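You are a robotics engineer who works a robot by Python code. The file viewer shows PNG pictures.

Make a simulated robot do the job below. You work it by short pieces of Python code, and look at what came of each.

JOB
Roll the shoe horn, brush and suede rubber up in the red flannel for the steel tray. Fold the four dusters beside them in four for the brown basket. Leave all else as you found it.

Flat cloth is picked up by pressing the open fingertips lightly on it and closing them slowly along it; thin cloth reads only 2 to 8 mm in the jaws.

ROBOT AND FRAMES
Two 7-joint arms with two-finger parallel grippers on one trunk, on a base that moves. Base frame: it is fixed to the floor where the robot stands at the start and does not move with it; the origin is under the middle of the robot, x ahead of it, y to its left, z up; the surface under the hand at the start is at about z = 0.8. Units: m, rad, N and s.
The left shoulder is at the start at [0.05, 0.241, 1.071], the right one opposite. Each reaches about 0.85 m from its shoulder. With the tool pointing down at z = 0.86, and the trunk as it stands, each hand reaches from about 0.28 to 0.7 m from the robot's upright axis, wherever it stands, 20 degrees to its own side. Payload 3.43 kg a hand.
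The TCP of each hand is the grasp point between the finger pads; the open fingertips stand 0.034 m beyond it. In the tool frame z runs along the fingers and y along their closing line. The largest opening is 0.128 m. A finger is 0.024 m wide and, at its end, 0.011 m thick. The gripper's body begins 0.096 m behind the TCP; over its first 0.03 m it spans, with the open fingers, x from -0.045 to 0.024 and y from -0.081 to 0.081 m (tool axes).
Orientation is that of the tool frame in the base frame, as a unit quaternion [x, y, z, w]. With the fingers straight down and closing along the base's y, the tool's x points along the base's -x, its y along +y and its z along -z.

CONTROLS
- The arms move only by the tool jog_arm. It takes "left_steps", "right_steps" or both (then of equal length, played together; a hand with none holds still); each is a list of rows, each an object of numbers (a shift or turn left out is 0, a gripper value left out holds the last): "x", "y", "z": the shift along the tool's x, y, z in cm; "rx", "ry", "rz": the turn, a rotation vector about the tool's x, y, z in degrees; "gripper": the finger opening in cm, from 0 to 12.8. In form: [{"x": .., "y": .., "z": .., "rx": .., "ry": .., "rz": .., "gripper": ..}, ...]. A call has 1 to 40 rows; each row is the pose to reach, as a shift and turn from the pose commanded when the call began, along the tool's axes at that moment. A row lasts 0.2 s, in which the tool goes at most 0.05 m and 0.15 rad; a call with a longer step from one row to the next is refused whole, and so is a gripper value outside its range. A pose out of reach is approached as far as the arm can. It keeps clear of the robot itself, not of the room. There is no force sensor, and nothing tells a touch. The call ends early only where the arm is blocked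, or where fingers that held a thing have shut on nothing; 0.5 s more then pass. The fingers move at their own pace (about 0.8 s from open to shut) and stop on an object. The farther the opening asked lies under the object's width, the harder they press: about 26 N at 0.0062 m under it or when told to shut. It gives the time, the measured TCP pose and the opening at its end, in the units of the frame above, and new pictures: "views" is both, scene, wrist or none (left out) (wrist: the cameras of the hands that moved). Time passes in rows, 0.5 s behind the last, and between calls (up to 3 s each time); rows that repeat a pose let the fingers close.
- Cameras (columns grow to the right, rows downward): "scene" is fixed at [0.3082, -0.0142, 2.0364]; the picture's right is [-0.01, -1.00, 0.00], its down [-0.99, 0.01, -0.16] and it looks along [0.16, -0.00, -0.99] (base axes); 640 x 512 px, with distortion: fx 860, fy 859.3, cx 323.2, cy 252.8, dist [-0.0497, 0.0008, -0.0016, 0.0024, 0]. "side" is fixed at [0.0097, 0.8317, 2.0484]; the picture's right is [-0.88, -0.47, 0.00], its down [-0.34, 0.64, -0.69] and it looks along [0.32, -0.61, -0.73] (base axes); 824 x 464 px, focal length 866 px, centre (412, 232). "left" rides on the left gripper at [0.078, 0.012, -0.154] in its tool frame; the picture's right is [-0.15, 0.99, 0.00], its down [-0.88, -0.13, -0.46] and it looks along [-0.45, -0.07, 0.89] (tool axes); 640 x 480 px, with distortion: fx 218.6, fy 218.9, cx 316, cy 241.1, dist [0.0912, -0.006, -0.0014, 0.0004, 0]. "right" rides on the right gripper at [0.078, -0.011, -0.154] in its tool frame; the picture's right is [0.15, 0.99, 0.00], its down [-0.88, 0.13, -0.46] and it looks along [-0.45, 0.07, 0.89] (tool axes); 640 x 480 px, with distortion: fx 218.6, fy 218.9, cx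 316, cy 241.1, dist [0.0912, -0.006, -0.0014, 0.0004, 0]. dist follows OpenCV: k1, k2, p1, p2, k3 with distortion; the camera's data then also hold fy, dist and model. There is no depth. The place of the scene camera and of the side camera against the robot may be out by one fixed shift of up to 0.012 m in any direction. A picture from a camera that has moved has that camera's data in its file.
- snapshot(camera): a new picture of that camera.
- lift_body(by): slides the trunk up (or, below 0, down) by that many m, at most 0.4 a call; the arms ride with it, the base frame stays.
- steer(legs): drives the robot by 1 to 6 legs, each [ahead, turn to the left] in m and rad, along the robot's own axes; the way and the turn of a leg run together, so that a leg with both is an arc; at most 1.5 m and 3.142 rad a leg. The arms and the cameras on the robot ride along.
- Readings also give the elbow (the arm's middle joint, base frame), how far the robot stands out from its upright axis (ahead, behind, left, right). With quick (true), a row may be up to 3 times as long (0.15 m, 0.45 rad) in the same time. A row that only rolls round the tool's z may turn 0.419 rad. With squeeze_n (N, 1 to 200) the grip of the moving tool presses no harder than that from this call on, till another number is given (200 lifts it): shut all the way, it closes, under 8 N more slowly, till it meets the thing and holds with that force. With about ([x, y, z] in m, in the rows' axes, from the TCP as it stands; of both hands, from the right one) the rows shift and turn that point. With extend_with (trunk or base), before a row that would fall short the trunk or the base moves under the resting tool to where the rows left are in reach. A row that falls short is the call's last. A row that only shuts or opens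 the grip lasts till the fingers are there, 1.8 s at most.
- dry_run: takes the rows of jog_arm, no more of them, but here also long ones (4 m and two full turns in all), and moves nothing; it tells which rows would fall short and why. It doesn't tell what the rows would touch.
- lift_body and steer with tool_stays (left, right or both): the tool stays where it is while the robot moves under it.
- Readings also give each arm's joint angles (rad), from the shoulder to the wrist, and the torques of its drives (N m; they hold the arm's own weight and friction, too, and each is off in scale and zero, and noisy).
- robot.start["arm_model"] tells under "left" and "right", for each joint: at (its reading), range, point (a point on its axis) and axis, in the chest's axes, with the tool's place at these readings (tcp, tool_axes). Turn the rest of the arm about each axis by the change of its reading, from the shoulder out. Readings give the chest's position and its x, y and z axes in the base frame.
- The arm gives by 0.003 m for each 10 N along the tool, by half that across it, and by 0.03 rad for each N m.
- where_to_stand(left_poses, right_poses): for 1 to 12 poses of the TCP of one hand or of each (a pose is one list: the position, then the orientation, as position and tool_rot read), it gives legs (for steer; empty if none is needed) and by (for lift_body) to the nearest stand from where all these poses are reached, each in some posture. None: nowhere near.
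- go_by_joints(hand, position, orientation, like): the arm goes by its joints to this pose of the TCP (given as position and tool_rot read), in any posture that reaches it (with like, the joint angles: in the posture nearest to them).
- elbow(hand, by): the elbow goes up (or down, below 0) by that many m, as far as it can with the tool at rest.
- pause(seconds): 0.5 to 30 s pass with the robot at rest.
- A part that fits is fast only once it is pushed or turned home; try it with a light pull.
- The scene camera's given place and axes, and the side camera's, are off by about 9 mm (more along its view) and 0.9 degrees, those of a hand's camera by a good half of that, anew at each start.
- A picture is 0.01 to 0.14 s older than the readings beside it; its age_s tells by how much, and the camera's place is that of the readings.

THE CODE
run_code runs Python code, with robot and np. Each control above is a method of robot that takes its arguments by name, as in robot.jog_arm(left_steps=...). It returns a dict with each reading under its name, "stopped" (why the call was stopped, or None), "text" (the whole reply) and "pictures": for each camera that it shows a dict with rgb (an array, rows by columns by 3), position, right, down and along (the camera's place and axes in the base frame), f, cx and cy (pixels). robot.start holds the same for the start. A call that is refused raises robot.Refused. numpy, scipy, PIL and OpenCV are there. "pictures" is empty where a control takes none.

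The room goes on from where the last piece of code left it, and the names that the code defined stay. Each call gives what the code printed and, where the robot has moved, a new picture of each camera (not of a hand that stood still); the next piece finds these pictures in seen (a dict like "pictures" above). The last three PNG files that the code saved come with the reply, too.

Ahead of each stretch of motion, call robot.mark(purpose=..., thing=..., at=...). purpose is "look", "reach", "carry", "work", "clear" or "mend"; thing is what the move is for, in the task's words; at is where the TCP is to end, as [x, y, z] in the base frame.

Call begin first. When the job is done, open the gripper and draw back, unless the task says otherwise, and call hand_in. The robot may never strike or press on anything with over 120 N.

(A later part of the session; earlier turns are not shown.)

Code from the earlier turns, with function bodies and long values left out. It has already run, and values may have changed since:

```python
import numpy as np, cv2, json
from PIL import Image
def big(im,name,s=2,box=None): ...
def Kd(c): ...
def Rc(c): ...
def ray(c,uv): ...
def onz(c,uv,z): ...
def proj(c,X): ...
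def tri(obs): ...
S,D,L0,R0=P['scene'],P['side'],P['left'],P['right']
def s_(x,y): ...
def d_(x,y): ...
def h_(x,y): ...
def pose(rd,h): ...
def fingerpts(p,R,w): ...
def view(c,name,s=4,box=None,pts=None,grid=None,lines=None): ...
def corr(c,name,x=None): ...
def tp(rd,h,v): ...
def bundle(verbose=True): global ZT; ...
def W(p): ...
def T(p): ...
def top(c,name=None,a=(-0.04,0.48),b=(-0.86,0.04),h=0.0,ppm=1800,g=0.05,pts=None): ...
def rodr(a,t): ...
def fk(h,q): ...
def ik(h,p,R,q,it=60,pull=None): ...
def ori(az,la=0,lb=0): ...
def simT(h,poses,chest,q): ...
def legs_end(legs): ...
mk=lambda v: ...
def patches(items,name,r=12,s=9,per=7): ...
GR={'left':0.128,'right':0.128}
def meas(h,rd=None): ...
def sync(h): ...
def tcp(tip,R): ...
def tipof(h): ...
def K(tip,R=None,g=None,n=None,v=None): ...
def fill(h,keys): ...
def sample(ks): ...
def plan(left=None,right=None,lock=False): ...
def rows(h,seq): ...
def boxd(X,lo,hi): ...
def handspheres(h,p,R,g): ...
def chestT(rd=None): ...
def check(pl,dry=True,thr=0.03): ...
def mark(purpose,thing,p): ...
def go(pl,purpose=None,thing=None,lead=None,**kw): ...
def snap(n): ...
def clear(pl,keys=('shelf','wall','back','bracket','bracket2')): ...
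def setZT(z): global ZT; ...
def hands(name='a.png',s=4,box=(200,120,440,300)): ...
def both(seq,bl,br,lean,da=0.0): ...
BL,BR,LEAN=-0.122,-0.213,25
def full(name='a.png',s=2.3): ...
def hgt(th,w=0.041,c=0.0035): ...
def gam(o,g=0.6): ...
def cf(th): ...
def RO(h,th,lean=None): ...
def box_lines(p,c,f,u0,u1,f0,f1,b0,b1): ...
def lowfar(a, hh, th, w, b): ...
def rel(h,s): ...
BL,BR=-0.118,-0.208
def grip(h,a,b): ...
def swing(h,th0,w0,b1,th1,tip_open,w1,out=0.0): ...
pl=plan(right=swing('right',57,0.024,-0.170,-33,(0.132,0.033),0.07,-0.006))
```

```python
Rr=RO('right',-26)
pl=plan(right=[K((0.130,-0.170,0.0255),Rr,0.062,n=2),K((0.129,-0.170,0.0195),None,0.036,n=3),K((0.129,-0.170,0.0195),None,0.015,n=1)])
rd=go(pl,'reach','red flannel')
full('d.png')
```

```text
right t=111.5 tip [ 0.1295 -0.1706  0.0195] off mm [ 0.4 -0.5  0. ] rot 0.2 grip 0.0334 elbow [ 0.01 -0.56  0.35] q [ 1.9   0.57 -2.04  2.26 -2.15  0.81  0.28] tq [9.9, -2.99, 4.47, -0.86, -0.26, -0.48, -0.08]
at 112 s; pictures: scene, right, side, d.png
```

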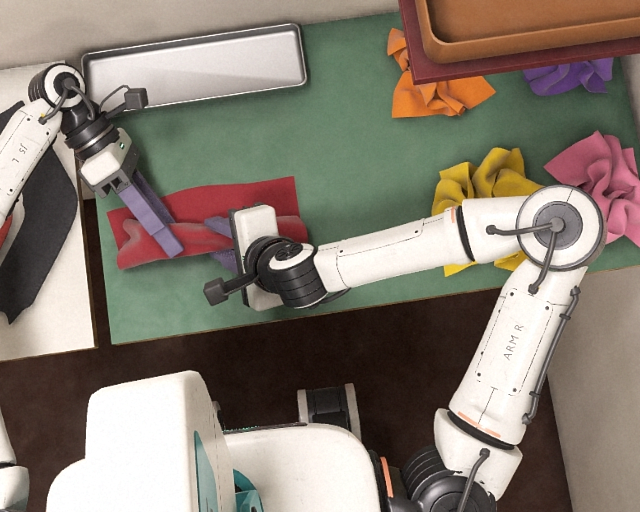

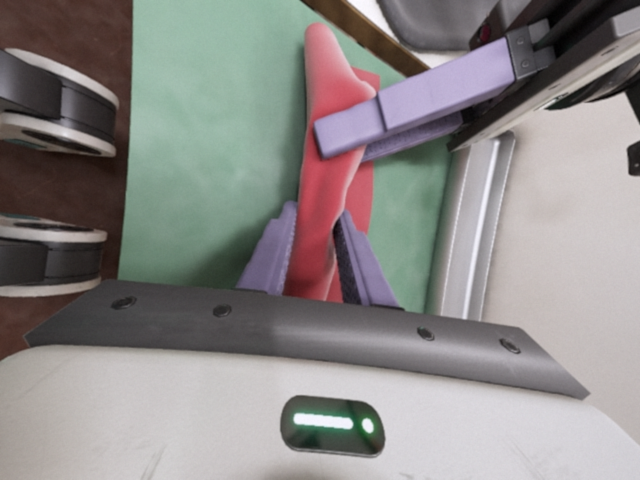

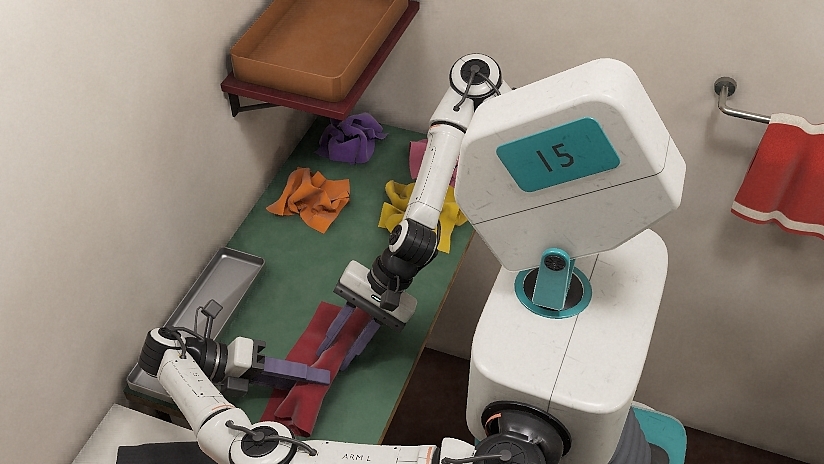

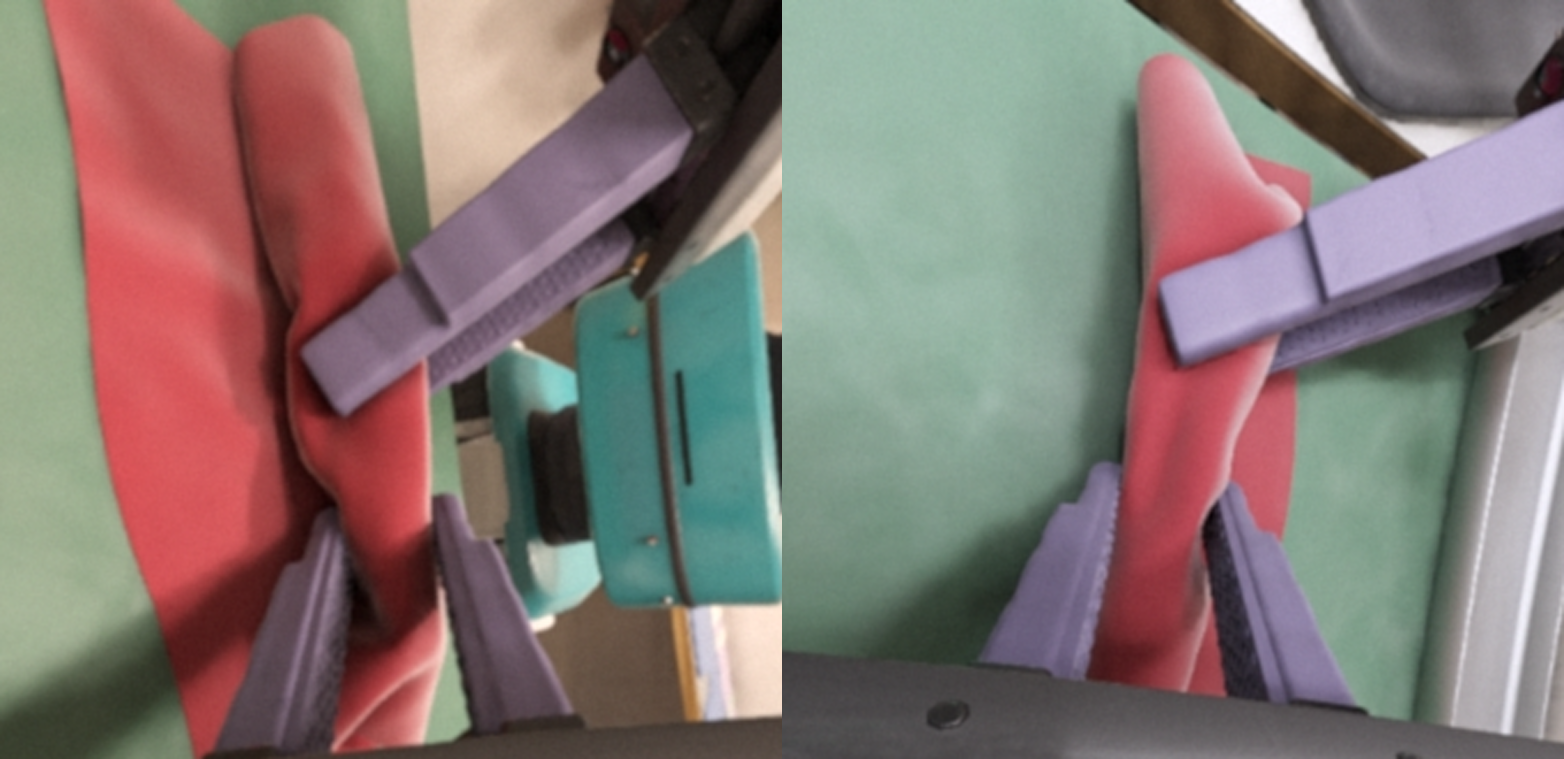

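```python
GR['left']=0.032
R_=[K(tipof('right'),n=5)]+[K((a,-0.170,hh),RO('right',t),n=n) for a,hh,t,n in[(0.133,0.018,-4,3),(0.137,0.021,18,3),(0.135,0.026,40,3),(0.128,0.0295,55,2)]]
L_=swing('left',57,0.032,-0.112,-28,(0.134,0.032),0.07,0.018)
pl=plan(left=L_,right=R_)
check(pl)
```

```text
left 17 rows; ikerr 0.000 lim 0.09 (4, 14) q [ 1.75  0.86 -1.87  2.37 -2.14  0.93  0.06] near: {'table': (0.021, 1, 'hand27')}
right 17 rows; ikerr 0.000 lim 0.13 (6, 15) q [ 1.47  0.05 -1.86  0.59 -0.51  1.88 -0.8 ] near: {}
hands apart 0.055 at row 9
every row is in reach
at 115 s; pictures: scene, side
```

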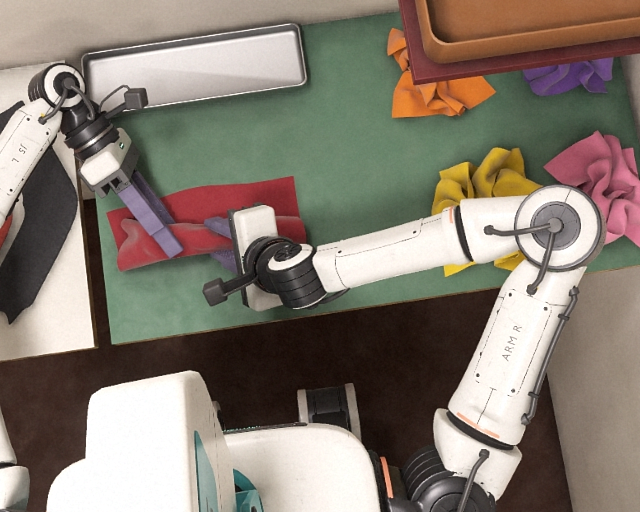

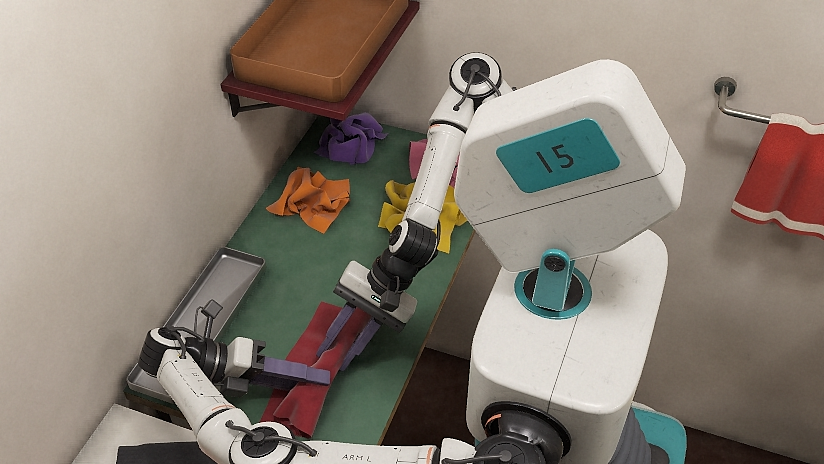

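```python
rd=go(pl,'work','red flannel','right')
full('d.png')
top(snap('scene'),'b.png',(0.05,0.28),(-0.34,0.02),0.025,4000,0.02);
```

```text
left t=118.6 tip [ 0.1347 -0.1123  0.0308] off mm [ 0.8 -0.3 -1.1] rot 0.3 grip 0.0713 elbow [-0.02  0.29  0.3 ] q [ 1.72  0.86 -1.84  2.36 -2.13  0.95  0.05] tq [9.56, -0.01, 5.9, -0.81, -0.38, -0.45, -0.12]
right t=118.6 tip [ 0.1273 -0.1695  0.0291] off mm [-0.7  0.6 -0.4] rot 0.3 grip 0.0331 elbow [ 0.06 -0.41  0.24] q [ 1.46  0.05 -1.83  0.59 -0.53  1.88 -0.8 ] tq [16.37, -1.19, 3.13, -1.63, 0.87, 0.62, 0.1]
at 119 s; pictures: scene, right, left, side, d.png, b.png
```

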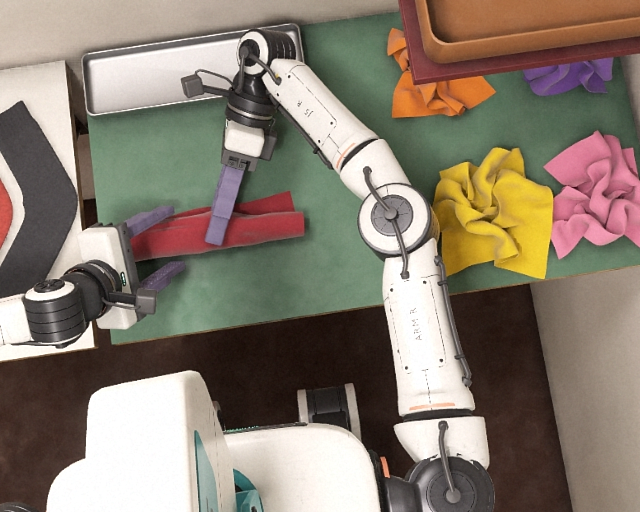

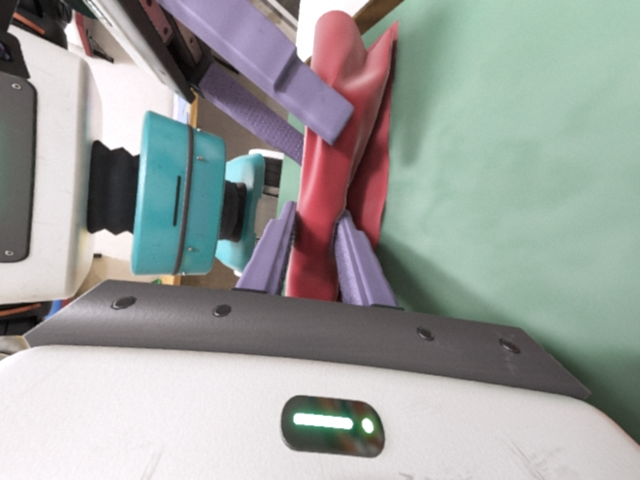

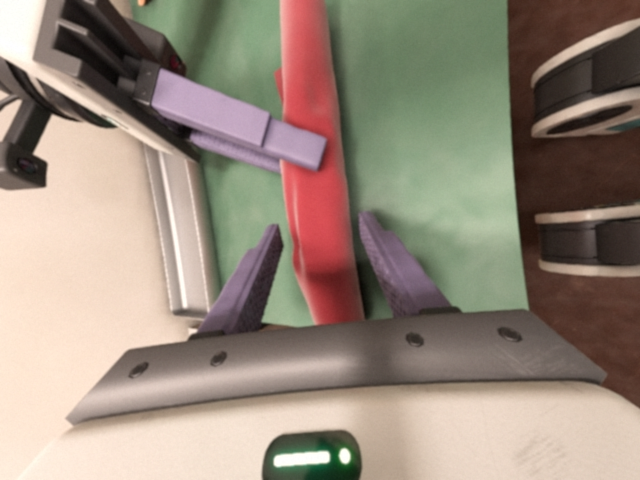

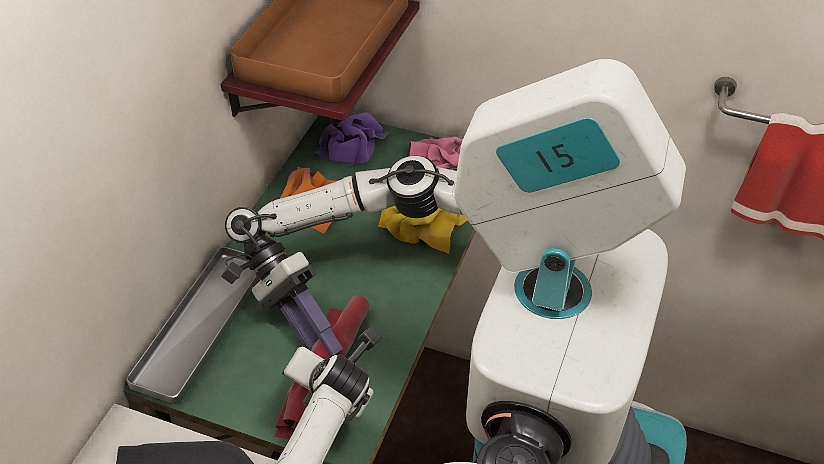

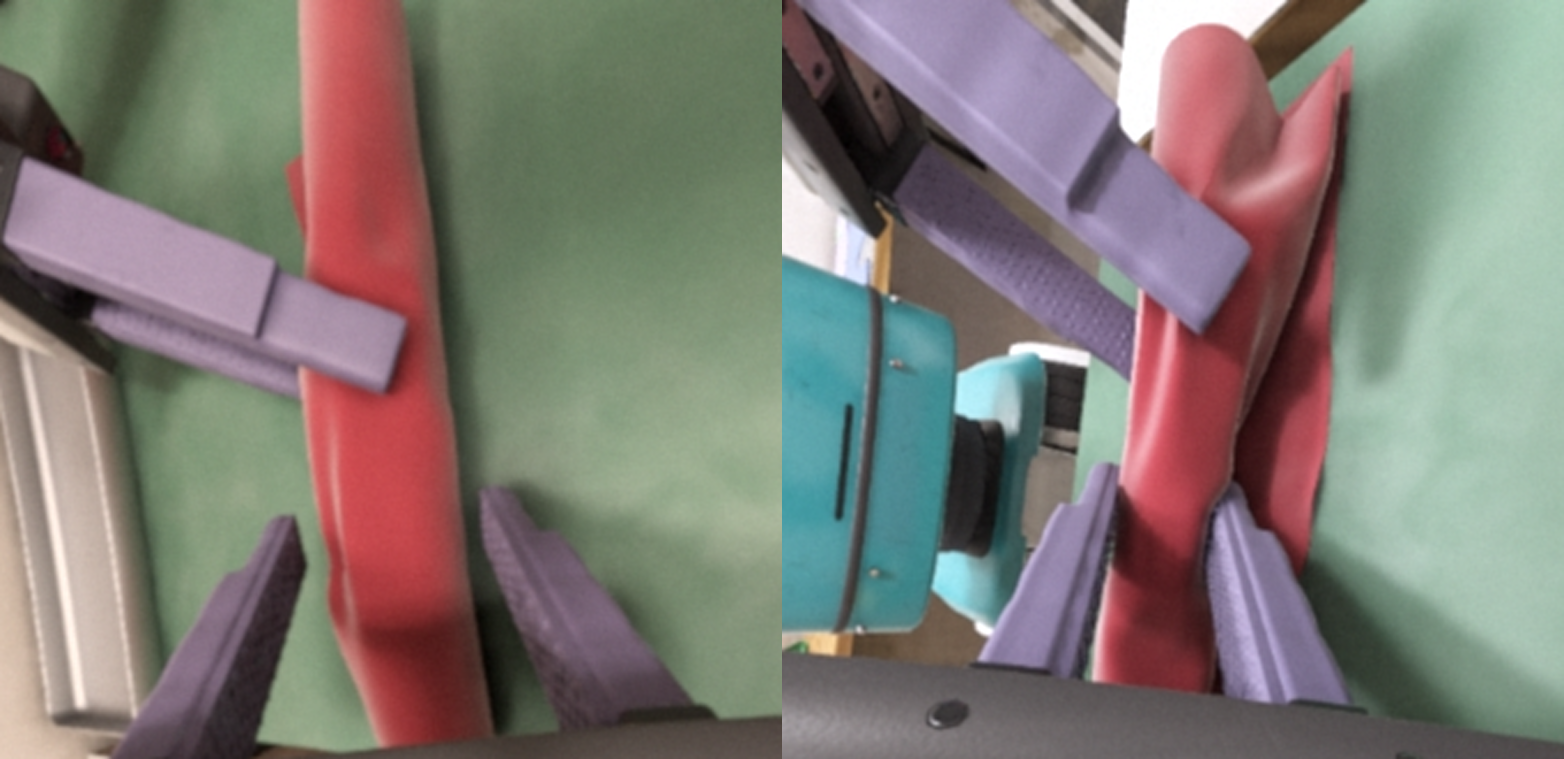

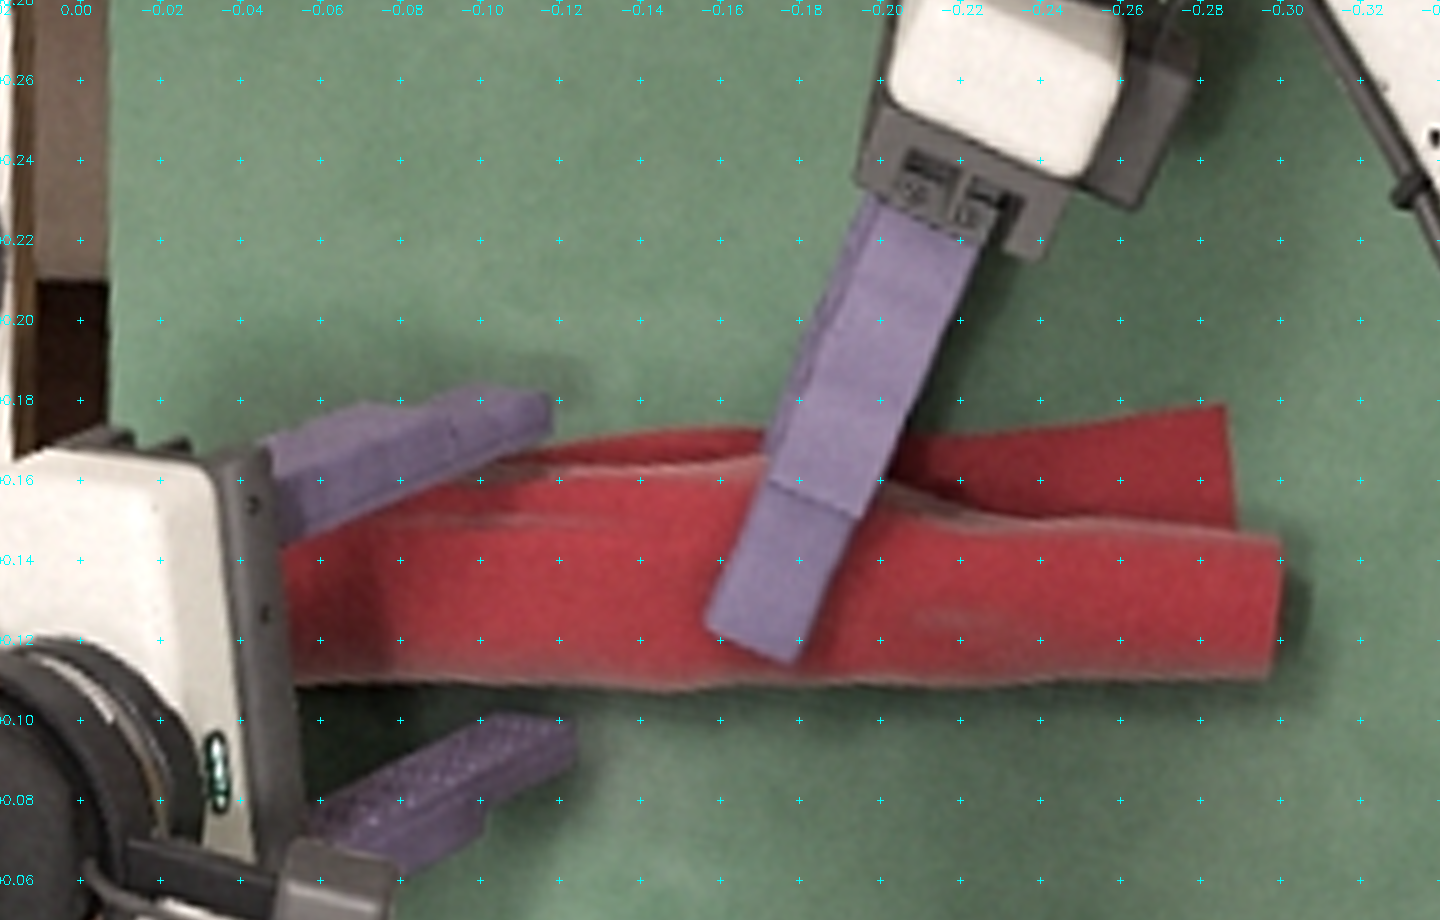

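```python
Rl=RO('left',-27)
pl=plan(left=[K((0.135,-0.106,0.026),Rl,0.062,n=2),K((0.136,-0.104,0.0205),None,0.038,n=3),K((0.136,-0.104,0.0205),None,0.015,n=1)])
rd=go(pl,'reach','red flannel')
full('d.png')
GR['right']=0.033
L_=[K(tipof('left'),n=5)]+[K((a,-0.104,hh),RO('left',t),n=n) for a,hh,t,n in[(0.139,0.019,-5,3),(0.142,0.022,18,3),(0.139,0.027,40,3),(0.131,0.0305,56,3)]]
R_=swing('right',55,0.033,-0.156,-28,(0.137,0.032),0.07,0.012)
pl=plan(left=L_,right=R_)
check(pl,dry=False)
```

```text
left t=121.7 tip [ 0.1371 -0.1041  0.0211] off mm [ 0.9 -0.2  0.5] rot 0.4 grip 0.0347 elbow [-0.02  0.3   0.3 ] q [ 1.7   0.89 -1.86  2.35 -2.14  0.93  0.02] tq [8.68, -0.57, 5.81, -0.03, -0.16, -0.67, -0.1]
left 17 rows; ikerr 0.000 lim 0.10 (6, 16) q [ 1.45  0.26 -1.77  0.73 -0.6   1.91 -0.79] near: {}
right 17 rows; ikerr 0.000 lim 0.14 (6, 0) q [ 2.04  0.46 -2.14  2.24 -2.16  0.72  0.41] near: {'table': (0.023, 1, 'hand23')}
hands apart 0.053 at row 9
at 122 s; pictures: scene, left, side, d.png
```

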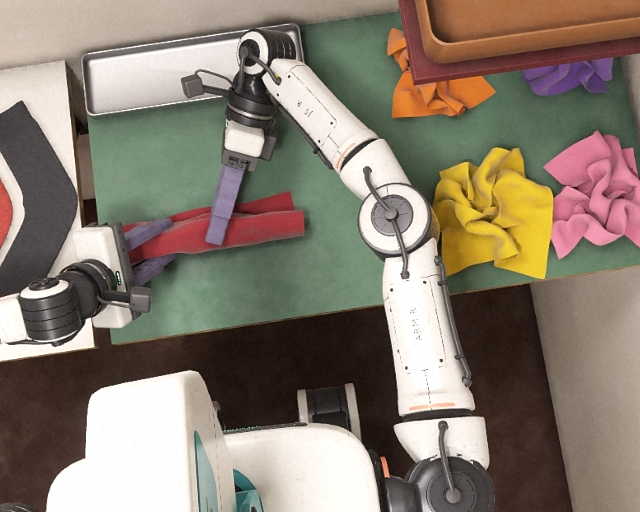

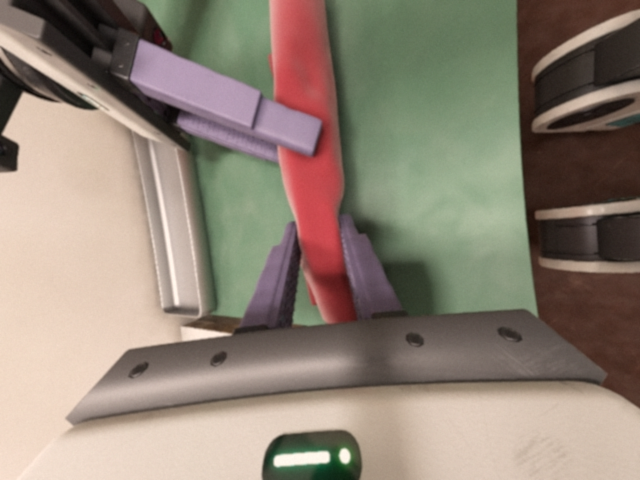

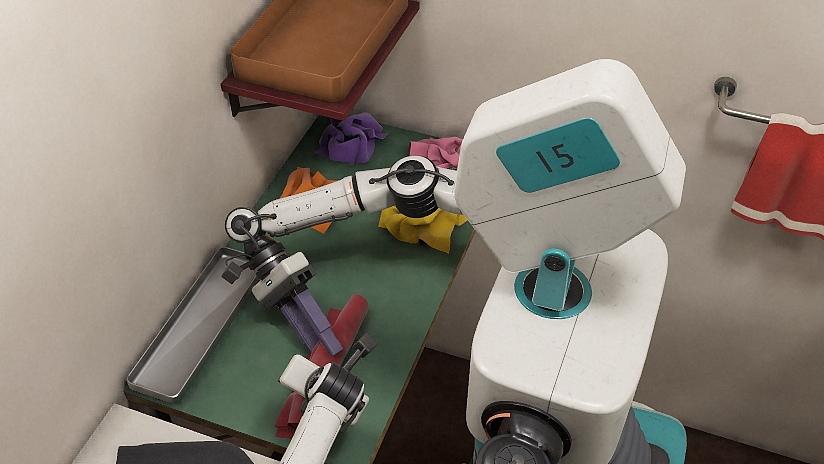

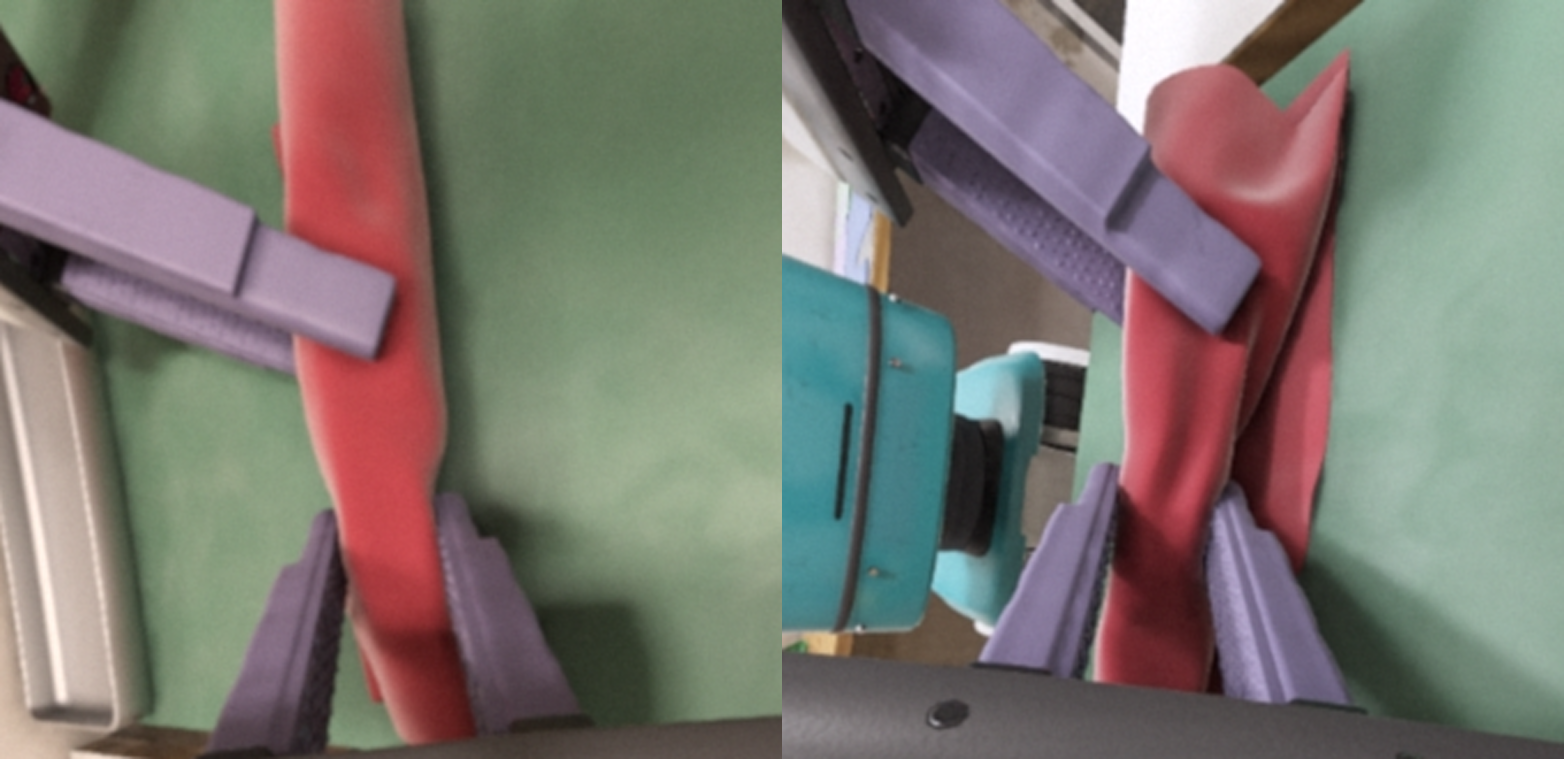

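```python
rd=go(pl,'work','red flannel','left')
full('d.png')
top(snap('scene'),'b.png',(0.05,0.28),(-0.34,0.02),0.025,4000,0.02)
view(snap('side'),'a.png',7,(240,290,410,450));
```

```text
left t=125.6 tip [ 0.1315 -0.1046  0.0305] off mm [ 0.5 -0.5 -0.1] rot 0.3 grip 0.0345 elbow [0.07 0.13 0.23] q [ 1.44  0.26 -1.73  0.73 -0.62  1.92 -0.78] tq [16.41, -0.34, 4.83, -0.89, 0.93, 0.55, -0.12]
right t=125.6 tip [ 0.1371 -0.1562  0.0318] off mm [ 0.2 -0.1 -0.1] rot 0.4 grip 0.0708 elbow [ 0.01 -0.53  0.39] q [ 2.02  0.47 -2.12  2.24 -2.14  0.74  0.39] tq [10.95, -0.72, 4.51, -1.79, -0.62, -0.1, 0.12]
at 126 s; pictures: scene, right, left, side, d.png, b.png, a.png
```

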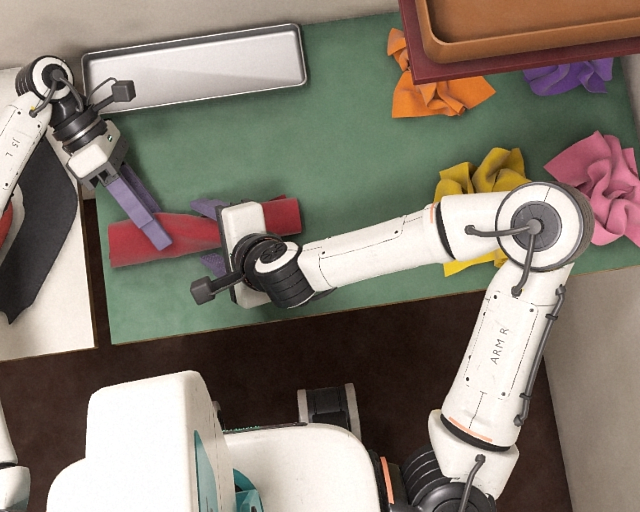

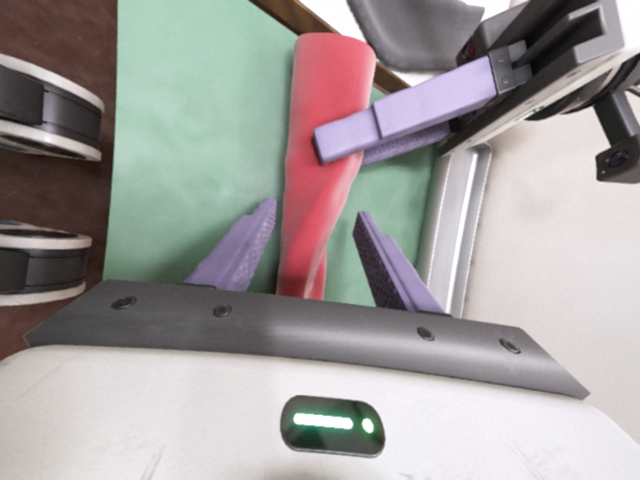

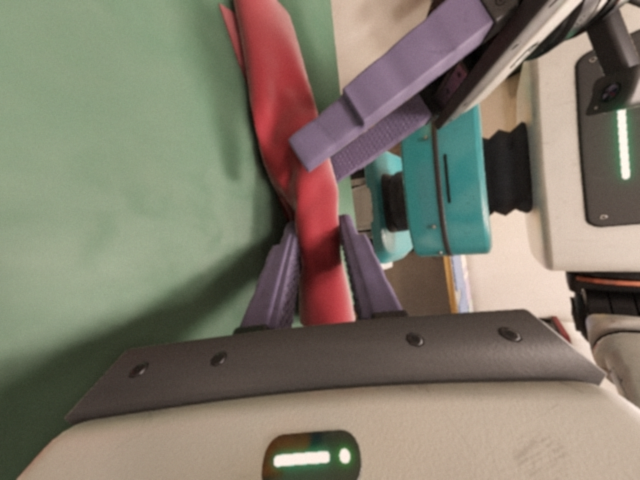

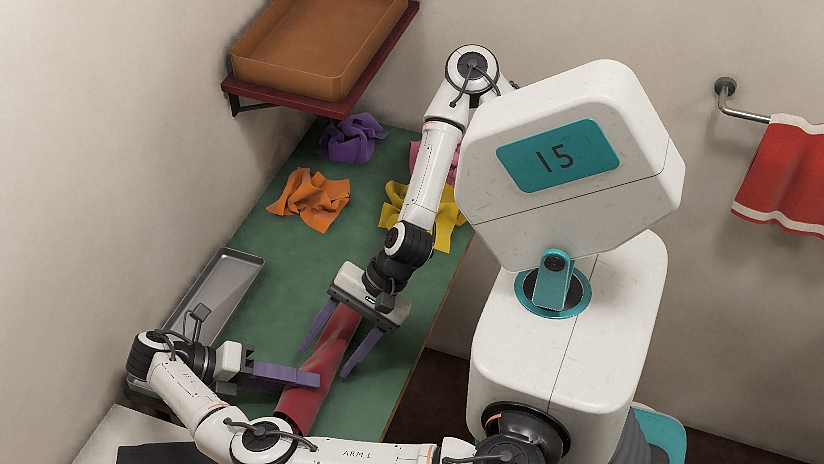

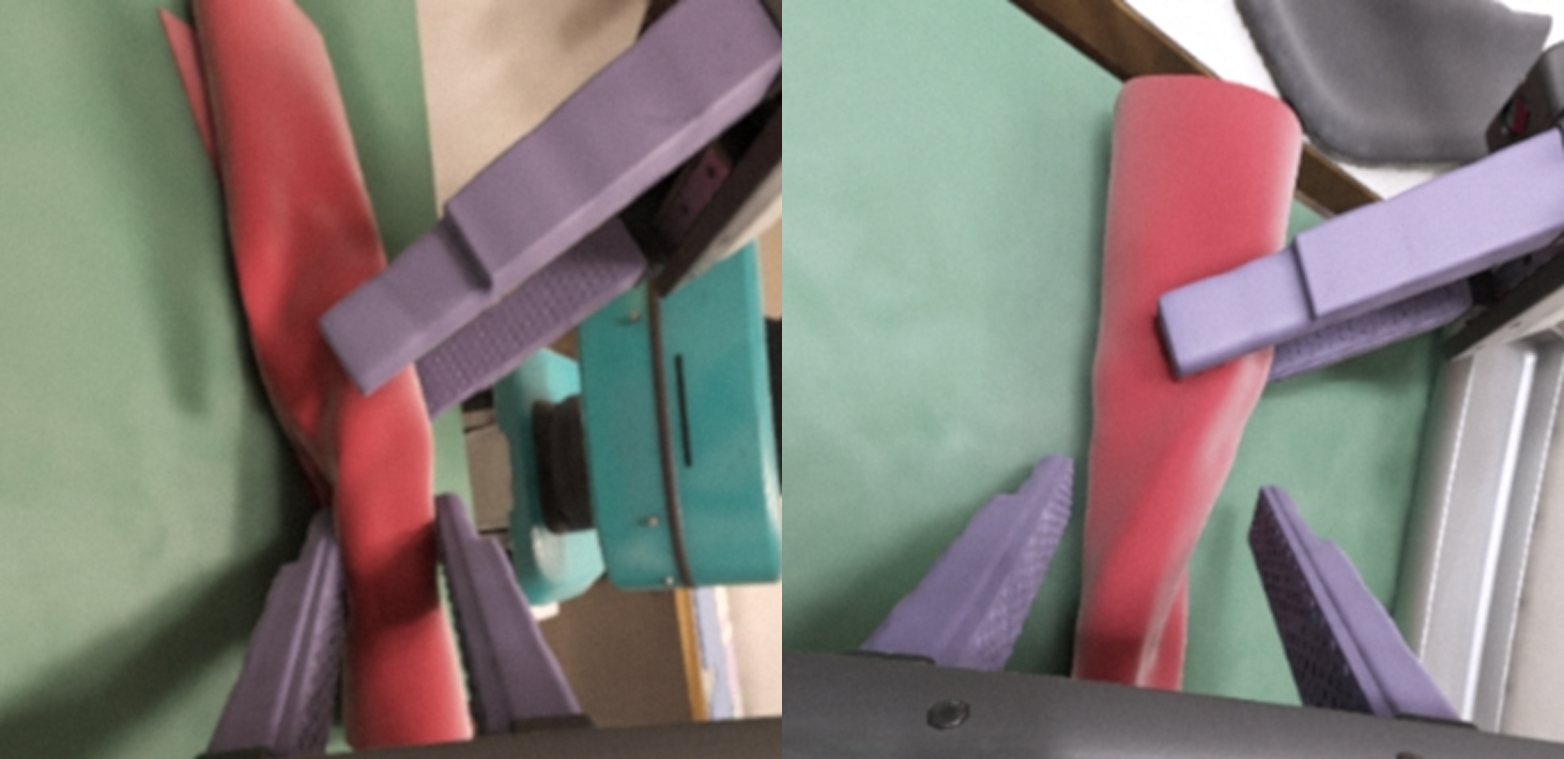

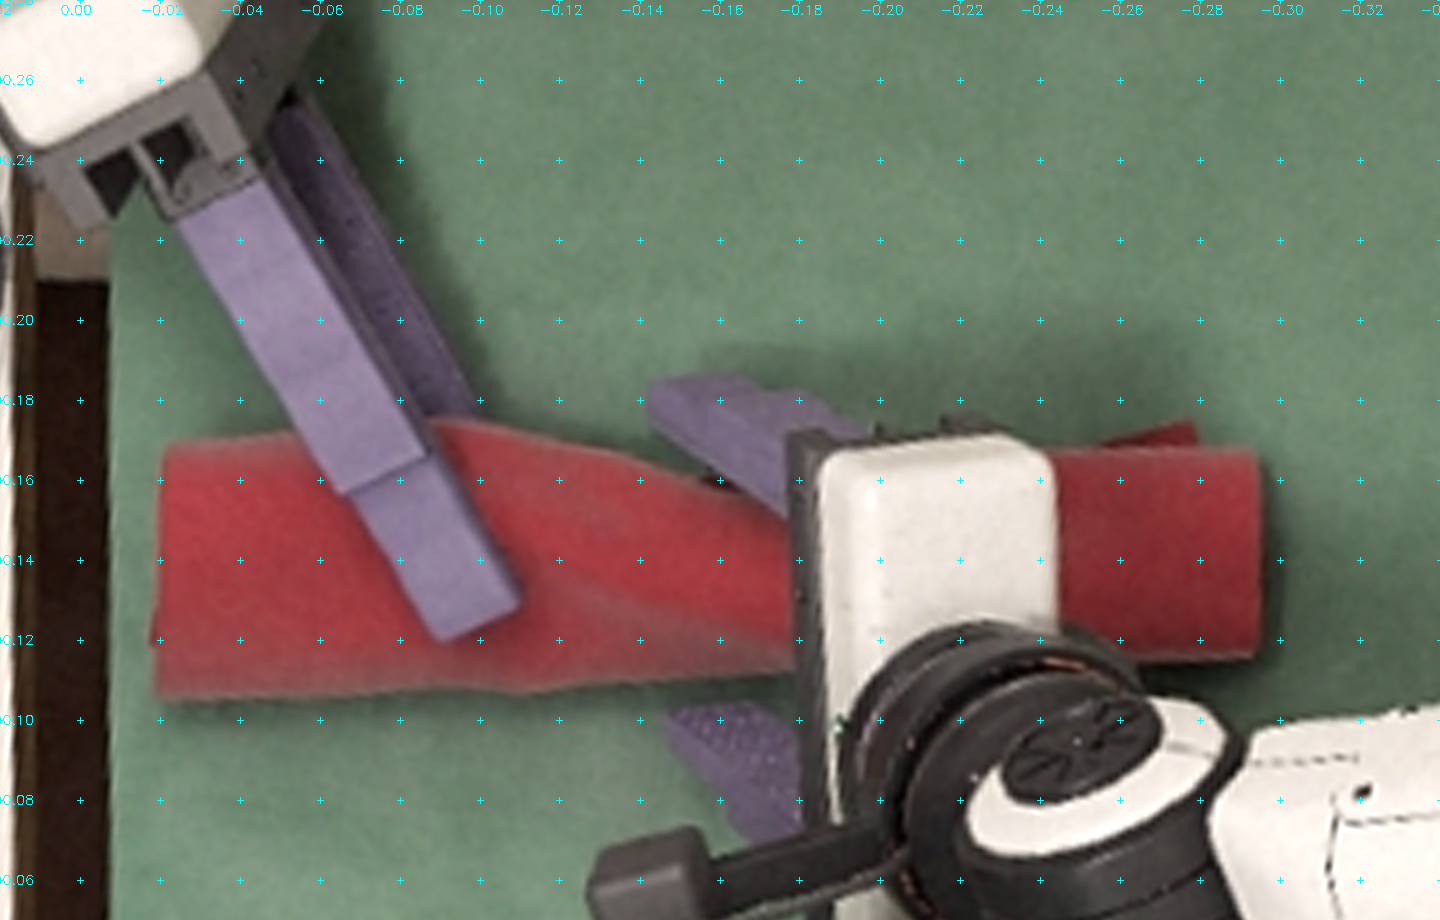

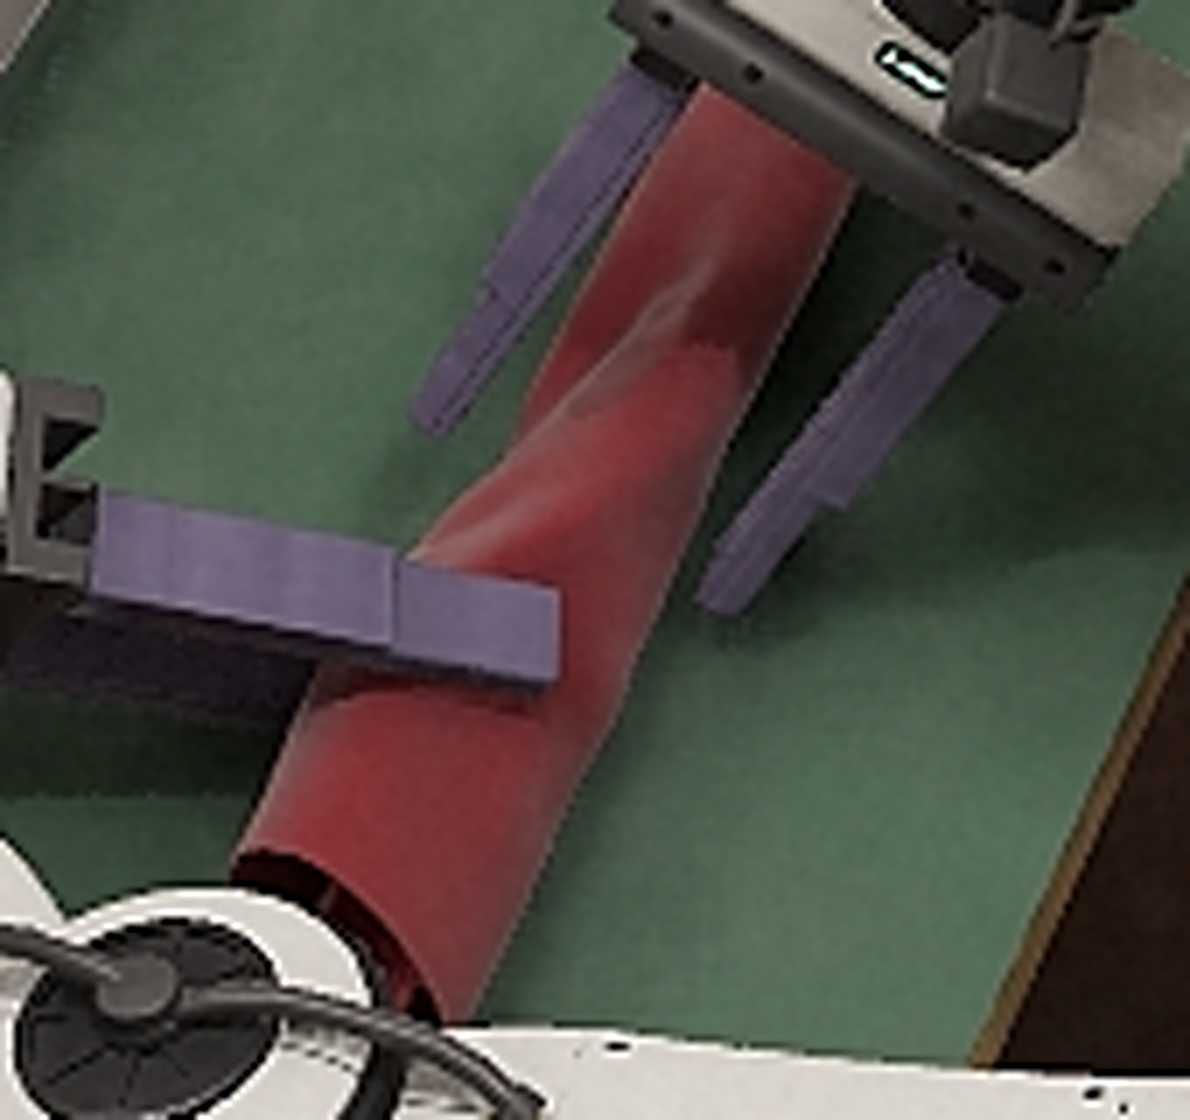

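```python
Rr=RO('right',-24)
pl=plan(right=[K((0.136,-0.156,0.0245),Rr,0.062,n=2),K((0.136,-0.156,0.0178),None,0.038,n=3),K((0.136,-0.156,0.0178),None,0.015,n=1)])
rd=go(pl,'reach','red flannel')
full('d.png')
Sc,Dc=corr(S,'scene'),corr(D,'side')
Image.fromarray(np.vstack([top(c,None,(0.32,0.46),(-0.36,0.01),0.028,4200,0.02) for c in(Sc,Dc)])).save('a.png')
```

```text
right t=129.5 tip [ 0.1363 -0.1562  0.0187] off mm [ 0.1 -0.1  0.8] rot 0.4 grip 0.0292 elbow [ 0.02 -0.53  0.39] q [ 2.    0.46 -2.14  2.19 -2.06  0.69  0.32] tq [9.22, -1.96, 4.29, -1.11, -0.32, -0.53, 0.13]
at 130 s; pictures: scene, right, side, d.png, a.png
```

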